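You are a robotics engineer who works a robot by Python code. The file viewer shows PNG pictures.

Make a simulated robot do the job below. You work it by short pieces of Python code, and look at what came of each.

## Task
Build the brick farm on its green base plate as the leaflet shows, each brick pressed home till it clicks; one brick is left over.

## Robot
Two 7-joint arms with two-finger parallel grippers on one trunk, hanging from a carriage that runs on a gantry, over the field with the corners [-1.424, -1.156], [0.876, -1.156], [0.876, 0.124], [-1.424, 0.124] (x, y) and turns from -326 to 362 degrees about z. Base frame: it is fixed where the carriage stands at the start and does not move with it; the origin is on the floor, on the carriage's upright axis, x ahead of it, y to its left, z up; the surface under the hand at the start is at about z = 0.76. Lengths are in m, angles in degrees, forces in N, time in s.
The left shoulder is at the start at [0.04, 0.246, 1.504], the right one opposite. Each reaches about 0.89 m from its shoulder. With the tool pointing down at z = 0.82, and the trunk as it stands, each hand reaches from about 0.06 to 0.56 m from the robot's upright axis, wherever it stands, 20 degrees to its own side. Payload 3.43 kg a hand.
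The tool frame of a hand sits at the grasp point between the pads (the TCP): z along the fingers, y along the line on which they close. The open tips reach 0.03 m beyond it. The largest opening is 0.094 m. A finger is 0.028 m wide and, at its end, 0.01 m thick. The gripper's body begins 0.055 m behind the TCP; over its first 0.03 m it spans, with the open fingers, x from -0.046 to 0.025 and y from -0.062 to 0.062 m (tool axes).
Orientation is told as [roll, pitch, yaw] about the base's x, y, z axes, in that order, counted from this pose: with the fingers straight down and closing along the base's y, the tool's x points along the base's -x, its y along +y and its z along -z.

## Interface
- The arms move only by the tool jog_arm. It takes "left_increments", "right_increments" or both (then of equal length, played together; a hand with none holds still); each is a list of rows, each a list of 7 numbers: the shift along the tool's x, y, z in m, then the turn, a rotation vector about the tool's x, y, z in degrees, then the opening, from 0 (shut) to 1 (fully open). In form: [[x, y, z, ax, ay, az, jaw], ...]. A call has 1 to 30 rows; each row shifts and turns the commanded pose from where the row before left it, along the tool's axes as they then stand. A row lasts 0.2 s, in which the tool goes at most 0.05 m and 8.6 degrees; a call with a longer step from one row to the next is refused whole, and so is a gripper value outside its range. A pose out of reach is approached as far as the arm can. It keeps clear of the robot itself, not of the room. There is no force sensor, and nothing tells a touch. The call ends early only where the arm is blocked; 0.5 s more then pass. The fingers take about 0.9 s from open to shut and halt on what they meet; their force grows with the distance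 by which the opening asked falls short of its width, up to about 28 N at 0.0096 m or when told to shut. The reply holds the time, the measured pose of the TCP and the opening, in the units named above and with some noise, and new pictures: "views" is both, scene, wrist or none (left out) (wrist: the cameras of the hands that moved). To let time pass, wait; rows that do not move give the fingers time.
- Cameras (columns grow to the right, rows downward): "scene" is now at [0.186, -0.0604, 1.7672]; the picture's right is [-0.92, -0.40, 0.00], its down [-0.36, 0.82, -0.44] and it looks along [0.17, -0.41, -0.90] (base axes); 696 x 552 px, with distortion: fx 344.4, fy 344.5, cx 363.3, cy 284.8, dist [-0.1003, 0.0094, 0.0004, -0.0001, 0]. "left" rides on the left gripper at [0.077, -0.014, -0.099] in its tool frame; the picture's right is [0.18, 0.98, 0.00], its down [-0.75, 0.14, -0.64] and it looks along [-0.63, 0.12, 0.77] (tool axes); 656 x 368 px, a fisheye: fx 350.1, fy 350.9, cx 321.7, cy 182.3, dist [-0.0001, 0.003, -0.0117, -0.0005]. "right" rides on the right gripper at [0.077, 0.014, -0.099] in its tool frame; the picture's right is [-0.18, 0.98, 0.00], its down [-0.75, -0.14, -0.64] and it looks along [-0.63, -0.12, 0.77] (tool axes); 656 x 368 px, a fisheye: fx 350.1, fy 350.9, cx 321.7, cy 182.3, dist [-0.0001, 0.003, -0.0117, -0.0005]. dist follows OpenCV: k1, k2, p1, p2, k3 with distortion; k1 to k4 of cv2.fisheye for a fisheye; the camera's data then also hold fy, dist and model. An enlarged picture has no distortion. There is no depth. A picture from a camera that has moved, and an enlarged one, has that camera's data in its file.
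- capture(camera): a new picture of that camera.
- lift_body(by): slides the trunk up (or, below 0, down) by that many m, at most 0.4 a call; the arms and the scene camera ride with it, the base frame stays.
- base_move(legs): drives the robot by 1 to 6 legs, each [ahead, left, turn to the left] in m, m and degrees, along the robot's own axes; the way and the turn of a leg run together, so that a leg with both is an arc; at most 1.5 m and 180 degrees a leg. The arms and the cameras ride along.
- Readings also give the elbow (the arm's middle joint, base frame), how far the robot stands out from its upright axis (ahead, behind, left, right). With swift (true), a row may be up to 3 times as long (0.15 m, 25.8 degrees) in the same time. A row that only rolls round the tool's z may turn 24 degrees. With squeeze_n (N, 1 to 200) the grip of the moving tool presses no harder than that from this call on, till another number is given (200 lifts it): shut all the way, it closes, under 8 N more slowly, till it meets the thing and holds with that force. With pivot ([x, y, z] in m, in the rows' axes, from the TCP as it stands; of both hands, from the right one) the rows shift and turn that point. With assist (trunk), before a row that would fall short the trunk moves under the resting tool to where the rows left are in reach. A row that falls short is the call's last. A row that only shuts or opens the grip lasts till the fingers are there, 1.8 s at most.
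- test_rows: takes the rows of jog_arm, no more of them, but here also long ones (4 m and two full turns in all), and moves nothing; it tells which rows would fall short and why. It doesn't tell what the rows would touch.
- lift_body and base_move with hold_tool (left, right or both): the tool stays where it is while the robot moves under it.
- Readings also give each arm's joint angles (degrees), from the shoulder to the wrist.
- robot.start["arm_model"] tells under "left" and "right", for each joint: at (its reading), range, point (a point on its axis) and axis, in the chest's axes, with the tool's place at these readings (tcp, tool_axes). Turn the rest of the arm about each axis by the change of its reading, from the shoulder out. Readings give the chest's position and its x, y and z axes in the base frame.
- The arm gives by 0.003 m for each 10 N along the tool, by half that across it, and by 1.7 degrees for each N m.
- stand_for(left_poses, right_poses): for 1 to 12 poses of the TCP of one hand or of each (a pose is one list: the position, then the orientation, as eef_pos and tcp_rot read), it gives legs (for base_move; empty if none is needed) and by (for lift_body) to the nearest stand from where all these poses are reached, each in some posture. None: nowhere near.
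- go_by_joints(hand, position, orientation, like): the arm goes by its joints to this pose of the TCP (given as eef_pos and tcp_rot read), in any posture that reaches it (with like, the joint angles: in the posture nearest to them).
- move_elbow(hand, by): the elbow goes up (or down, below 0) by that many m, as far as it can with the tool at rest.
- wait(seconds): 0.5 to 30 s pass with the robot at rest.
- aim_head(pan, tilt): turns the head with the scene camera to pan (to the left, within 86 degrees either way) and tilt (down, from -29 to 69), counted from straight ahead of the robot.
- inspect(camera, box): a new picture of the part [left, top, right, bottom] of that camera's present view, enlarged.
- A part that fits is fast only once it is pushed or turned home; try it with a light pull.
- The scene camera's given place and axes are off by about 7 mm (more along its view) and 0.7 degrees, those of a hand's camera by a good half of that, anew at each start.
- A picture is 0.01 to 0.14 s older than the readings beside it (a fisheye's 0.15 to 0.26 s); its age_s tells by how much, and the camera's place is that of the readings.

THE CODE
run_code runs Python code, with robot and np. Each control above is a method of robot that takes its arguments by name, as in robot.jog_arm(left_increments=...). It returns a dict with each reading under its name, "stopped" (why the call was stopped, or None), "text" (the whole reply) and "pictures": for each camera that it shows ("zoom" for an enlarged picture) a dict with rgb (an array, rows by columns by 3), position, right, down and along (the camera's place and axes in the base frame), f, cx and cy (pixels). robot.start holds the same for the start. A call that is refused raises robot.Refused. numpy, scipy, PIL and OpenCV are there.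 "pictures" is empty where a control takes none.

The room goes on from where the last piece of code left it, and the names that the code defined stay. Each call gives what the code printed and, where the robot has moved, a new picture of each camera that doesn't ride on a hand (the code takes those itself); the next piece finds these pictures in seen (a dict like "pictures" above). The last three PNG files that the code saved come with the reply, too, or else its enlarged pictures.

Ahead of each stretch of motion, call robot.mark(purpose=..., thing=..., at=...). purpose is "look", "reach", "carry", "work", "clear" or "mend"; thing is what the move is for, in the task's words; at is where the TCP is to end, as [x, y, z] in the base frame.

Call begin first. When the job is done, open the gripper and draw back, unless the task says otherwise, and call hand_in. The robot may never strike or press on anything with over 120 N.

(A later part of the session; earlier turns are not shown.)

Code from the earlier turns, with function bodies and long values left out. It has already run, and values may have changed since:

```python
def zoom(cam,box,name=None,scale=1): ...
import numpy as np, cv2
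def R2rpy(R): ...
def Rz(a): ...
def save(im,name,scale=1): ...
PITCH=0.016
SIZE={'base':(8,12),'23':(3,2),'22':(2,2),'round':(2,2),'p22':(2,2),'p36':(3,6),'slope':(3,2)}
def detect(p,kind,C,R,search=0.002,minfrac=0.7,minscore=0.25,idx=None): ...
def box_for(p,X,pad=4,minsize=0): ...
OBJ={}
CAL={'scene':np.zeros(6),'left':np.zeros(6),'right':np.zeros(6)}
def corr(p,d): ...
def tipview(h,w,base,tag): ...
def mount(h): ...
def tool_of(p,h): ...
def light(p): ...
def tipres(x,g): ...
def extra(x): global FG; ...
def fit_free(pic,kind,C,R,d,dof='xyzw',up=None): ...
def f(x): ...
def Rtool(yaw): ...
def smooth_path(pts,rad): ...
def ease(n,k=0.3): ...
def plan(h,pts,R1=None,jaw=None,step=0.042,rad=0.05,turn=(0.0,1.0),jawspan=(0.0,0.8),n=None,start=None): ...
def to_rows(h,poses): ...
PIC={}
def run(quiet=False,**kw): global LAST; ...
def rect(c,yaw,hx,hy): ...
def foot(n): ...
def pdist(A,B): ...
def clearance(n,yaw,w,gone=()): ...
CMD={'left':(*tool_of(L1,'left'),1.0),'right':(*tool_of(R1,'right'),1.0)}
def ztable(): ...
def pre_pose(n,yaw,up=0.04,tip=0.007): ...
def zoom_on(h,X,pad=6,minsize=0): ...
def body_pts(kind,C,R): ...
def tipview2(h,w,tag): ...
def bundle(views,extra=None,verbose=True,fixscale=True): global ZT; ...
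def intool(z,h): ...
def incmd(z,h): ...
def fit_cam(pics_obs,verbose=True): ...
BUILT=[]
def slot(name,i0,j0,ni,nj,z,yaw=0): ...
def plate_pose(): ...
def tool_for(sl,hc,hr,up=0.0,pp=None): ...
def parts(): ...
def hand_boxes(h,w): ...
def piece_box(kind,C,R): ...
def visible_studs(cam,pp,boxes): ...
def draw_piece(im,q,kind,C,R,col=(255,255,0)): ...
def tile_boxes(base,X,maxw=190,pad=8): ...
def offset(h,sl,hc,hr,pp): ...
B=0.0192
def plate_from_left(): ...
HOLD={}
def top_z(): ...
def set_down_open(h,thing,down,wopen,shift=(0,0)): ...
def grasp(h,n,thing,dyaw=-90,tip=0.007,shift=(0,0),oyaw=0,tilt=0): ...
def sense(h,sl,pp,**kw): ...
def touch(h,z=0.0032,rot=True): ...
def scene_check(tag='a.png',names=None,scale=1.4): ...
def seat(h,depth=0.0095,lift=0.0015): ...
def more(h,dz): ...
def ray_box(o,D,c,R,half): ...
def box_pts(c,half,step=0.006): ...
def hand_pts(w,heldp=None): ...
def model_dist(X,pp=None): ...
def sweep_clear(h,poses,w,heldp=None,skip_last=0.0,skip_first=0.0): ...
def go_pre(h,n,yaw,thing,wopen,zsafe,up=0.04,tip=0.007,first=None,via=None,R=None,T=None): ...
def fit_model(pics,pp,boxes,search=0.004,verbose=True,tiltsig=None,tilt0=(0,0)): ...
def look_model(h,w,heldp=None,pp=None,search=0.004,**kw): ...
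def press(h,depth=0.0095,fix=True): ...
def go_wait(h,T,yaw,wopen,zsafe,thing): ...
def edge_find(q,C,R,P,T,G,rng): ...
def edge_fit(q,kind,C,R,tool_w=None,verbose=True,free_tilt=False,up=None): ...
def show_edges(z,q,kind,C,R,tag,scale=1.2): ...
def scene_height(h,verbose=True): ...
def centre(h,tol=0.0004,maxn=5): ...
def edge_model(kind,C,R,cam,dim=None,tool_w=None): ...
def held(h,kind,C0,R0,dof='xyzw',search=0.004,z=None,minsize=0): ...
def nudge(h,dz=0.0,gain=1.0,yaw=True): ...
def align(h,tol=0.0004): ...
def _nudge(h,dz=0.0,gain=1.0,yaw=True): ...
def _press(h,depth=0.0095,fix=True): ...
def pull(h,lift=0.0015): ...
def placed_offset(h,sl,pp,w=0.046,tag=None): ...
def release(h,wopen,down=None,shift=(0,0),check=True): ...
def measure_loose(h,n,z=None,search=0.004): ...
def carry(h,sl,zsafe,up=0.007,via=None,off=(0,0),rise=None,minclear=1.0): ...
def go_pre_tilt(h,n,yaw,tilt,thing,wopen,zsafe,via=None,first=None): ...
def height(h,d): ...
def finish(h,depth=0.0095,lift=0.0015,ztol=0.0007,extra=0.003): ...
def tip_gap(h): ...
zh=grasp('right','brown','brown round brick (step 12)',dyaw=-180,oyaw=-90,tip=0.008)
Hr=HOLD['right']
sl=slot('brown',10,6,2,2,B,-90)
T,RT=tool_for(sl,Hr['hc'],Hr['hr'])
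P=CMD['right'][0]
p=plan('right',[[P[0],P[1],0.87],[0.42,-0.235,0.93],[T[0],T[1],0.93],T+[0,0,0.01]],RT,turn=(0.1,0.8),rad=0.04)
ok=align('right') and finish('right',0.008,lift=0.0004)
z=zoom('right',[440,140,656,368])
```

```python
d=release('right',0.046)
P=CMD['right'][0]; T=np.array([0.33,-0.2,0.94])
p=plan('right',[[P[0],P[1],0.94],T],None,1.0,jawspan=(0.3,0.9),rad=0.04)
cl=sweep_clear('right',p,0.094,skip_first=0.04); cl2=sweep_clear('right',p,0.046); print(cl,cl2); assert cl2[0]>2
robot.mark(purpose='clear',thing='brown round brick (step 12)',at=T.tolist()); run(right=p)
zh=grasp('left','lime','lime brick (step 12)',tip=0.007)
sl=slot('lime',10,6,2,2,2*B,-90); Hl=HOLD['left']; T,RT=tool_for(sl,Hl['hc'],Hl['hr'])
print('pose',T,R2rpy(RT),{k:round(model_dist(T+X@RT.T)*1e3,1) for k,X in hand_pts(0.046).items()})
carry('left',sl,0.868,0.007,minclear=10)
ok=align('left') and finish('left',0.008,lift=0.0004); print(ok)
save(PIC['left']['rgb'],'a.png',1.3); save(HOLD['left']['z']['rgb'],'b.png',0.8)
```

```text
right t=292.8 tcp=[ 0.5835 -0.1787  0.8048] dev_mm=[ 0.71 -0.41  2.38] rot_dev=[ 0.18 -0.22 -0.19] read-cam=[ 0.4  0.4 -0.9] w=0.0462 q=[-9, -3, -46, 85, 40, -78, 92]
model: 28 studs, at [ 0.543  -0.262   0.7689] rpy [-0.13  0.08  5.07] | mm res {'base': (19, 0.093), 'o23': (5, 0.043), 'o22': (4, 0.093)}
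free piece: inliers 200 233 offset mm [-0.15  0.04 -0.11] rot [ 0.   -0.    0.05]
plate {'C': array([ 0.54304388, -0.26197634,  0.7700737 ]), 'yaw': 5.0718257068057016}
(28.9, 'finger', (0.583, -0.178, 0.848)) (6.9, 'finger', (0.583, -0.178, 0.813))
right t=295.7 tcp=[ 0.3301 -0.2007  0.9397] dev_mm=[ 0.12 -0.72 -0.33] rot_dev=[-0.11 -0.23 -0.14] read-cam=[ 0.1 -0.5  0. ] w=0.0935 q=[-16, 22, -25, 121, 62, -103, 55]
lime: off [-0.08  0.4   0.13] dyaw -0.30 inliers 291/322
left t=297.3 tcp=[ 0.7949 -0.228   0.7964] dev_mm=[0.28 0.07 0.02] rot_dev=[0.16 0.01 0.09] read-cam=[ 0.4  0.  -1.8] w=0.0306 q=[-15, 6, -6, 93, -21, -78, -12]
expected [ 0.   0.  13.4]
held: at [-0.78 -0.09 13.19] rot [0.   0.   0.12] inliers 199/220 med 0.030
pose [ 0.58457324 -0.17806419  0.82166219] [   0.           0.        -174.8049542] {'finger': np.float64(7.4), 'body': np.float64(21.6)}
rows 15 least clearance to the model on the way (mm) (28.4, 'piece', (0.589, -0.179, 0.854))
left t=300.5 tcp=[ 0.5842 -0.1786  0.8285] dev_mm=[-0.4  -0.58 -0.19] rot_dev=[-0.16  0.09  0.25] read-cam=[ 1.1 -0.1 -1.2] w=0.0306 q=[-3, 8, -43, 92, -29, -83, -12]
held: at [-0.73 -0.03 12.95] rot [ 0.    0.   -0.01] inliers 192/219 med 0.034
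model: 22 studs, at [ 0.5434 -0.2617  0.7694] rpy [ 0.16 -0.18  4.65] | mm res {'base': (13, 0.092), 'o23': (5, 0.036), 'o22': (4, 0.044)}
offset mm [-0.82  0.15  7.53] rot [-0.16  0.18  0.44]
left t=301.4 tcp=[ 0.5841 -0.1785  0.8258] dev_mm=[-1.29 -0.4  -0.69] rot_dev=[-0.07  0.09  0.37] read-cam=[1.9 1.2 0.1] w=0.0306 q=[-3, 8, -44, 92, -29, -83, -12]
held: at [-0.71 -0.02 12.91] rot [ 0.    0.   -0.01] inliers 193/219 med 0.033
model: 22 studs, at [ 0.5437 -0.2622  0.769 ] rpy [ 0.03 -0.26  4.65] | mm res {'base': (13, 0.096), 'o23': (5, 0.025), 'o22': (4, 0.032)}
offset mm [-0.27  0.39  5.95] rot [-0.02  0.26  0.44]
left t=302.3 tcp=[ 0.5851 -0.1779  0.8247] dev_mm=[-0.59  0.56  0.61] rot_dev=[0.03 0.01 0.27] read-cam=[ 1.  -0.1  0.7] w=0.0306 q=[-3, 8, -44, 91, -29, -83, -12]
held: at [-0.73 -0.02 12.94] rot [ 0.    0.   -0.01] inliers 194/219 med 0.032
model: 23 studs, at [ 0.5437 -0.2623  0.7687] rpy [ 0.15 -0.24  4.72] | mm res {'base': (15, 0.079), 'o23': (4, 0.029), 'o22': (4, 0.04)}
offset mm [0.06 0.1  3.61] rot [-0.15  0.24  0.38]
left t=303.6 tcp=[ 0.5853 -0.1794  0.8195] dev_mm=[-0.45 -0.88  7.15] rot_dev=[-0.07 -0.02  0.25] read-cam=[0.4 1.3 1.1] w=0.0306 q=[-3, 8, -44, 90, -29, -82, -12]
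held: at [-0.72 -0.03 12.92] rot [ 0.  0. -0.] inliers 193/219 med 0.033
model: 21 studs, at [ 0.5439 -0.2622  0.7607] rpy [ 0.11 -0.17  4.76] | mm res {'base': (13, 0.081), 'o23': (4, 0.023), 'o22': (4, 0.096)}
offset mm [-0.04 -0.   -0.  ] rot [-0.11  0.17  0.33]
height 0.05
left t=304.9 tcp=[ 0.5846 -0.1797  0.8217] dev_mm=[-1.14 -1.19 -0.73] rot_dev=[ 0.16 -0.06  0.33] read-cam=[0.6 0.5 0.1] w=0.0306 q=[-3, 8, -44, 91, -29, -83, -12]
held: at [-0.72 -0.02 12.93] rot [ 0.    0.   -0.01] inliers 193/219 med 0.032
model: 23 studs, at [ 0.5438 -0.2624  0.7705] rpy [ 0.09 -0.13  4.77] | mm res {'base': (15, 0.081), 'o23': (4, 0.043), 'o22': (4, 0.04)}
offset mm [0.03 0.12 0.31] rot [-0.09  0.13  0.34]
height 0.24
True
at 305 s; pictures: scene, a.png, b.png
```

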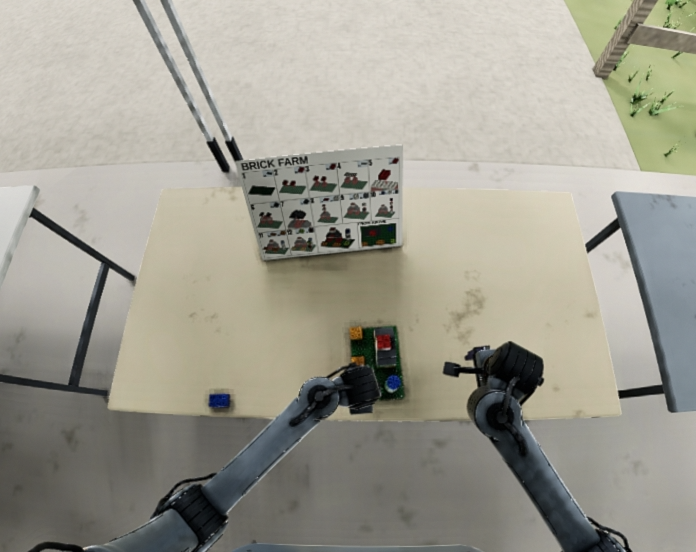

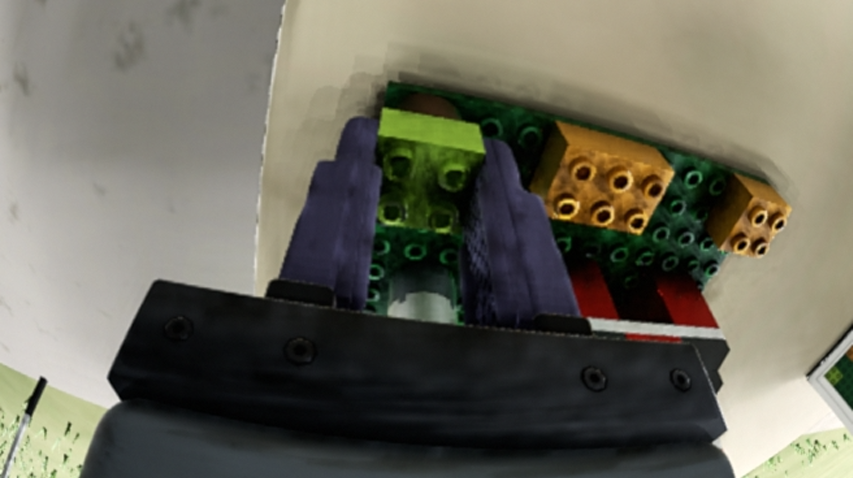

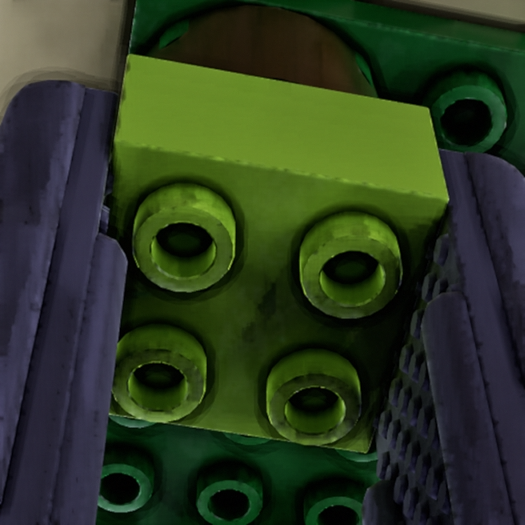

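```python
d=release('left',0.046)
assert abs(d[2])<0.0006
P=CMD['left'][0]; T=np.array([0.72,-0.24,0.93])
p=plan('left',[[P[0],P[1],0.89],T],None,1.0,jawspan=(0.3,0.9),rad=0.04)
cl2=sweep_clear('left',p,0.046); print(cl2); assert cl2[0]>2
robot.mark(purpose='clear',thing='lime brick (step 12)',at=T.tolist()); run(left=p+[p[-1]])
pp=scene_check('a.png',scale=1.3)
print('plate moved (mm)',((pp[0][:2]-[0.5387,-0.2665])*1e3).round(1))
base=incmd(PIC['left'],'left'); X=np.vstack([body_pts(p_['kind'],pp[0]+pp[1]@p_['c'],pp[1]) for p_ in parts()])
z=zoom('left',box_for(base,X,6)); save((255*(z['rgb']/255.)**0.75)[::-1,::-1],'b.png',1.5)
zz=zoom('scene',[318,212,404,262],'c.png',1.2)
```

```text
left t=305.8 tcp=[ 0.5843 -0.1788  0.8221] dev_mm=[-1.4  -0.29  0.71] rot_dev=[0.03 0.01 0.23] read-cam=[ 1.4 -0.1 -0.5] w=0.0467 q=[-3, 8, -44, 91, -29, -82, -12]
model: 24 studs, at [ 0.5438 -0.2621  0.7691] rpy [ 0.05 -0.1   4.76] | mm res {'base': (16, 0.069), 'o22': (4, 0.04), 'o23': (4, 0.029)}
free piece: inliers 252 316 offset mm [0.04 0.07 0.08] rot [-0.   -0.    0.27]
plate {'C': array([ 0.54382274, -0.26205964,  0.7700737 ]), 'yaw': 4.757309646153987}
(6.7, 'finger', (0.586, -0.179, 0.828))
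left t=307.6 tcp=[ 0.721  -0.2378  0.9307] dev_mm=[0.95 2.21 0.73] rot_dev=[0.24 0.24 0.13] read-cam=[-1.  -0.  -1.9] w=0.0939 q=[-14, -6, -5, 112, -38, -102, -44]
model: 57 studs, at [ 0.5436 -0.2623  0.7703] rpy [0.02 0.06 5.04] | mm res {'base': (35, 0.093), 'rp': (4, 0.023), 'bluer': (4, 0.497), 'o22': (4, 0.054), 'o23': (6, 0.068), 'lime': (4, 0.085)}
  base 35 [0.01 0.02]
  rp 4 [-0.03  0.01]
  bluer 4 [ 0.22 -0.6 ]
  o22 4 [-0.04  0.03]
  o23 6 [-0.04 -0.06]
  lime 4 [-0.   0.1]
plate moved (mm) [4.9 4.2]
at 308 s; pictures: scene, a.png, b.png, c.png
```

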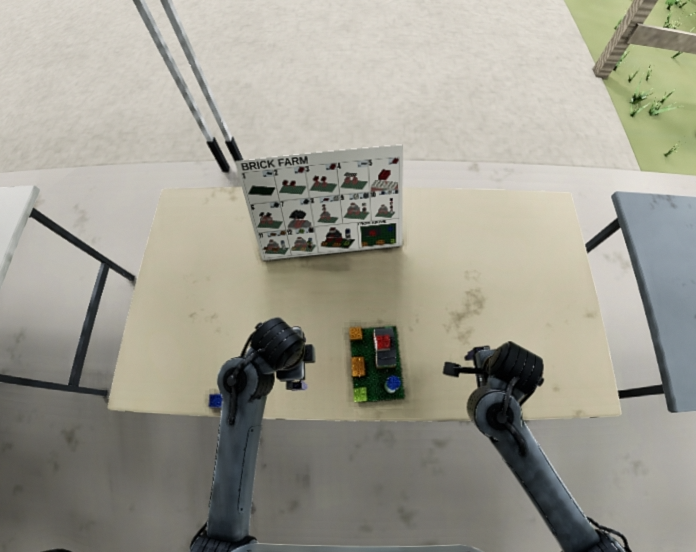

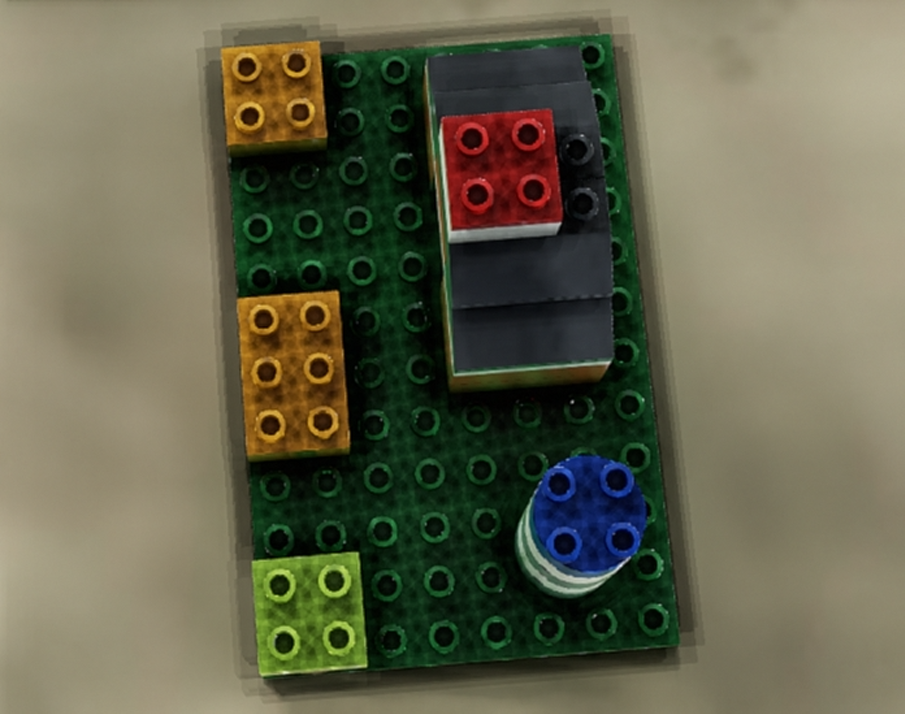

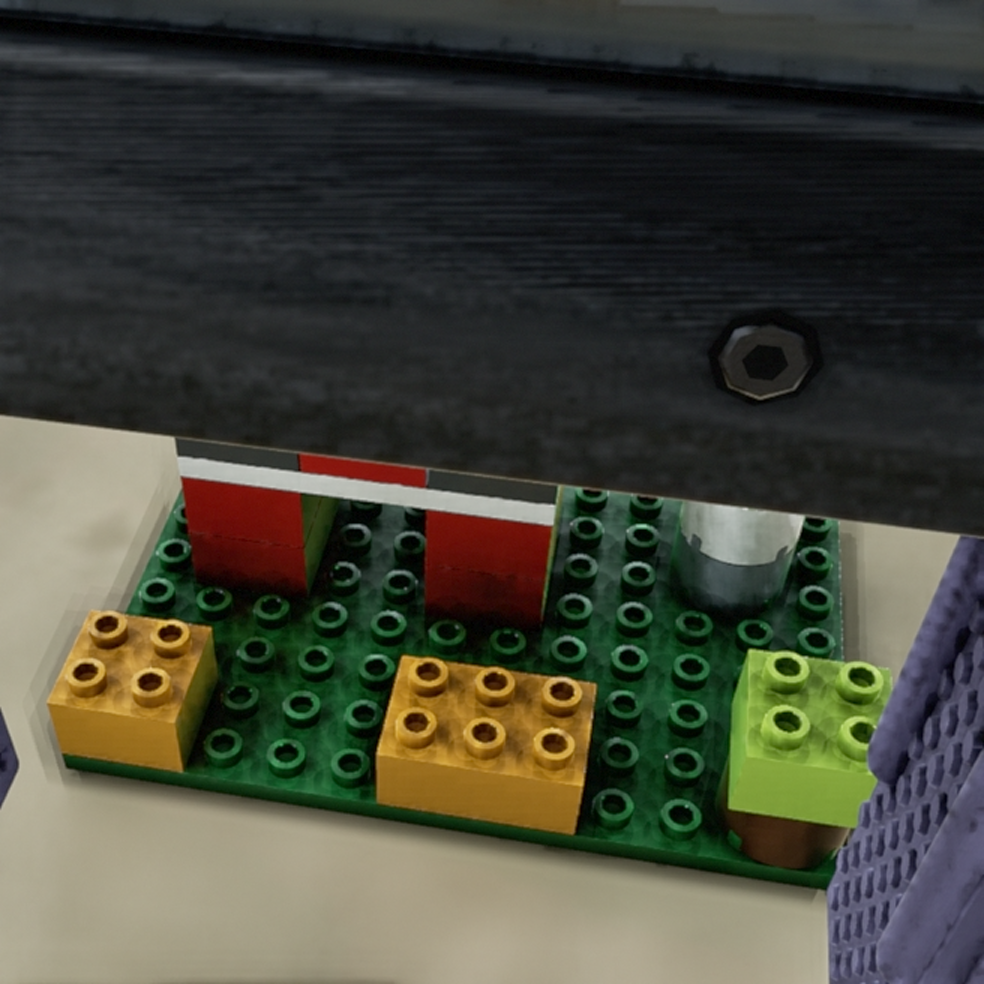

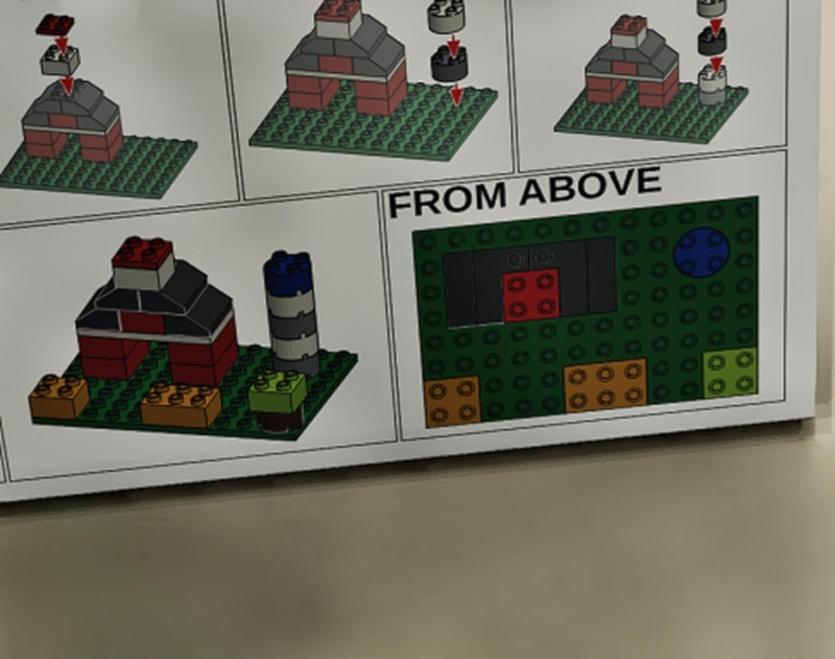

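```python
src=np.float32([[414,231],[757,197],[757,392],[427,428]])/1.2; k=50
M=cv2.getPerspectiveTransform(src,np.float32([[0,0],[12*k,0],[12*k,8*k],[0,8*k]]))
A_=cv2.warpPerspective((255*(zz['rgb']/255.)**0.7).astype(np.uint8),M,(12*k,8*k),flags=cv2.INTER_CUBIC)
for i in range(13): cv2.line(A_,(i*k,0),(i*k,8*k),(200,200,200),1)
for j in range(9): cv2.line(A_,(0,j*k),(12*k,j*k),(200,200,200),1)
for p_ in BUILT:
    hx,hy=np.array(SIZE[p_['kind']])/2
    if abs(p_['yaw'])==90: hx,hy=hy,hx
    j,i=p_['c'][0]/PITCH+4,p_['c'][1]/PITCH+6
    cv2.rectangle(A_,(int((i-hy)*k)+3,int((j-hx)*k)+3),(int((i+hy)*k)-3,int((j+hx)*k)-3),(255,255,0),1)
save(A_,'a.png',1.5); print(len(BUILT),'pieces built')
z=zoom('scene',[195,380,245,420]); q=corr(z,CAL['scene']); o=OBJ['blue23']; d=detect(q,'23',o['C'],Rz(o['yaw']),0.004)
print('spare brick moved (mm)',np.mean([x['off'] for x in d],0)*1e3,len(d))
```

```text
21 pieces built
spare brick moved (mm) [-0.12865943  0.53888923] 4
at 308 s; pictures: a.png
```

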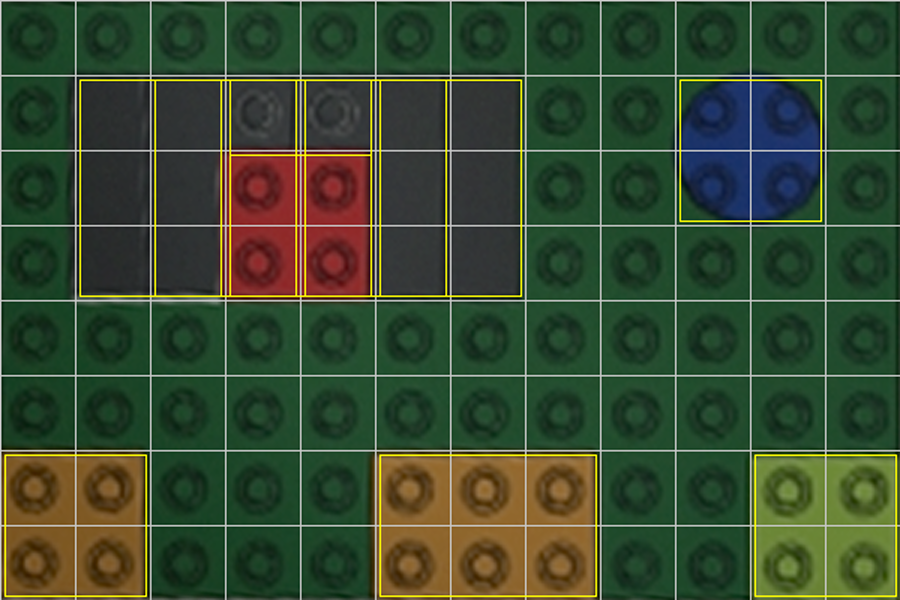

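Request:
hand_in()

```text
Handed in.
```

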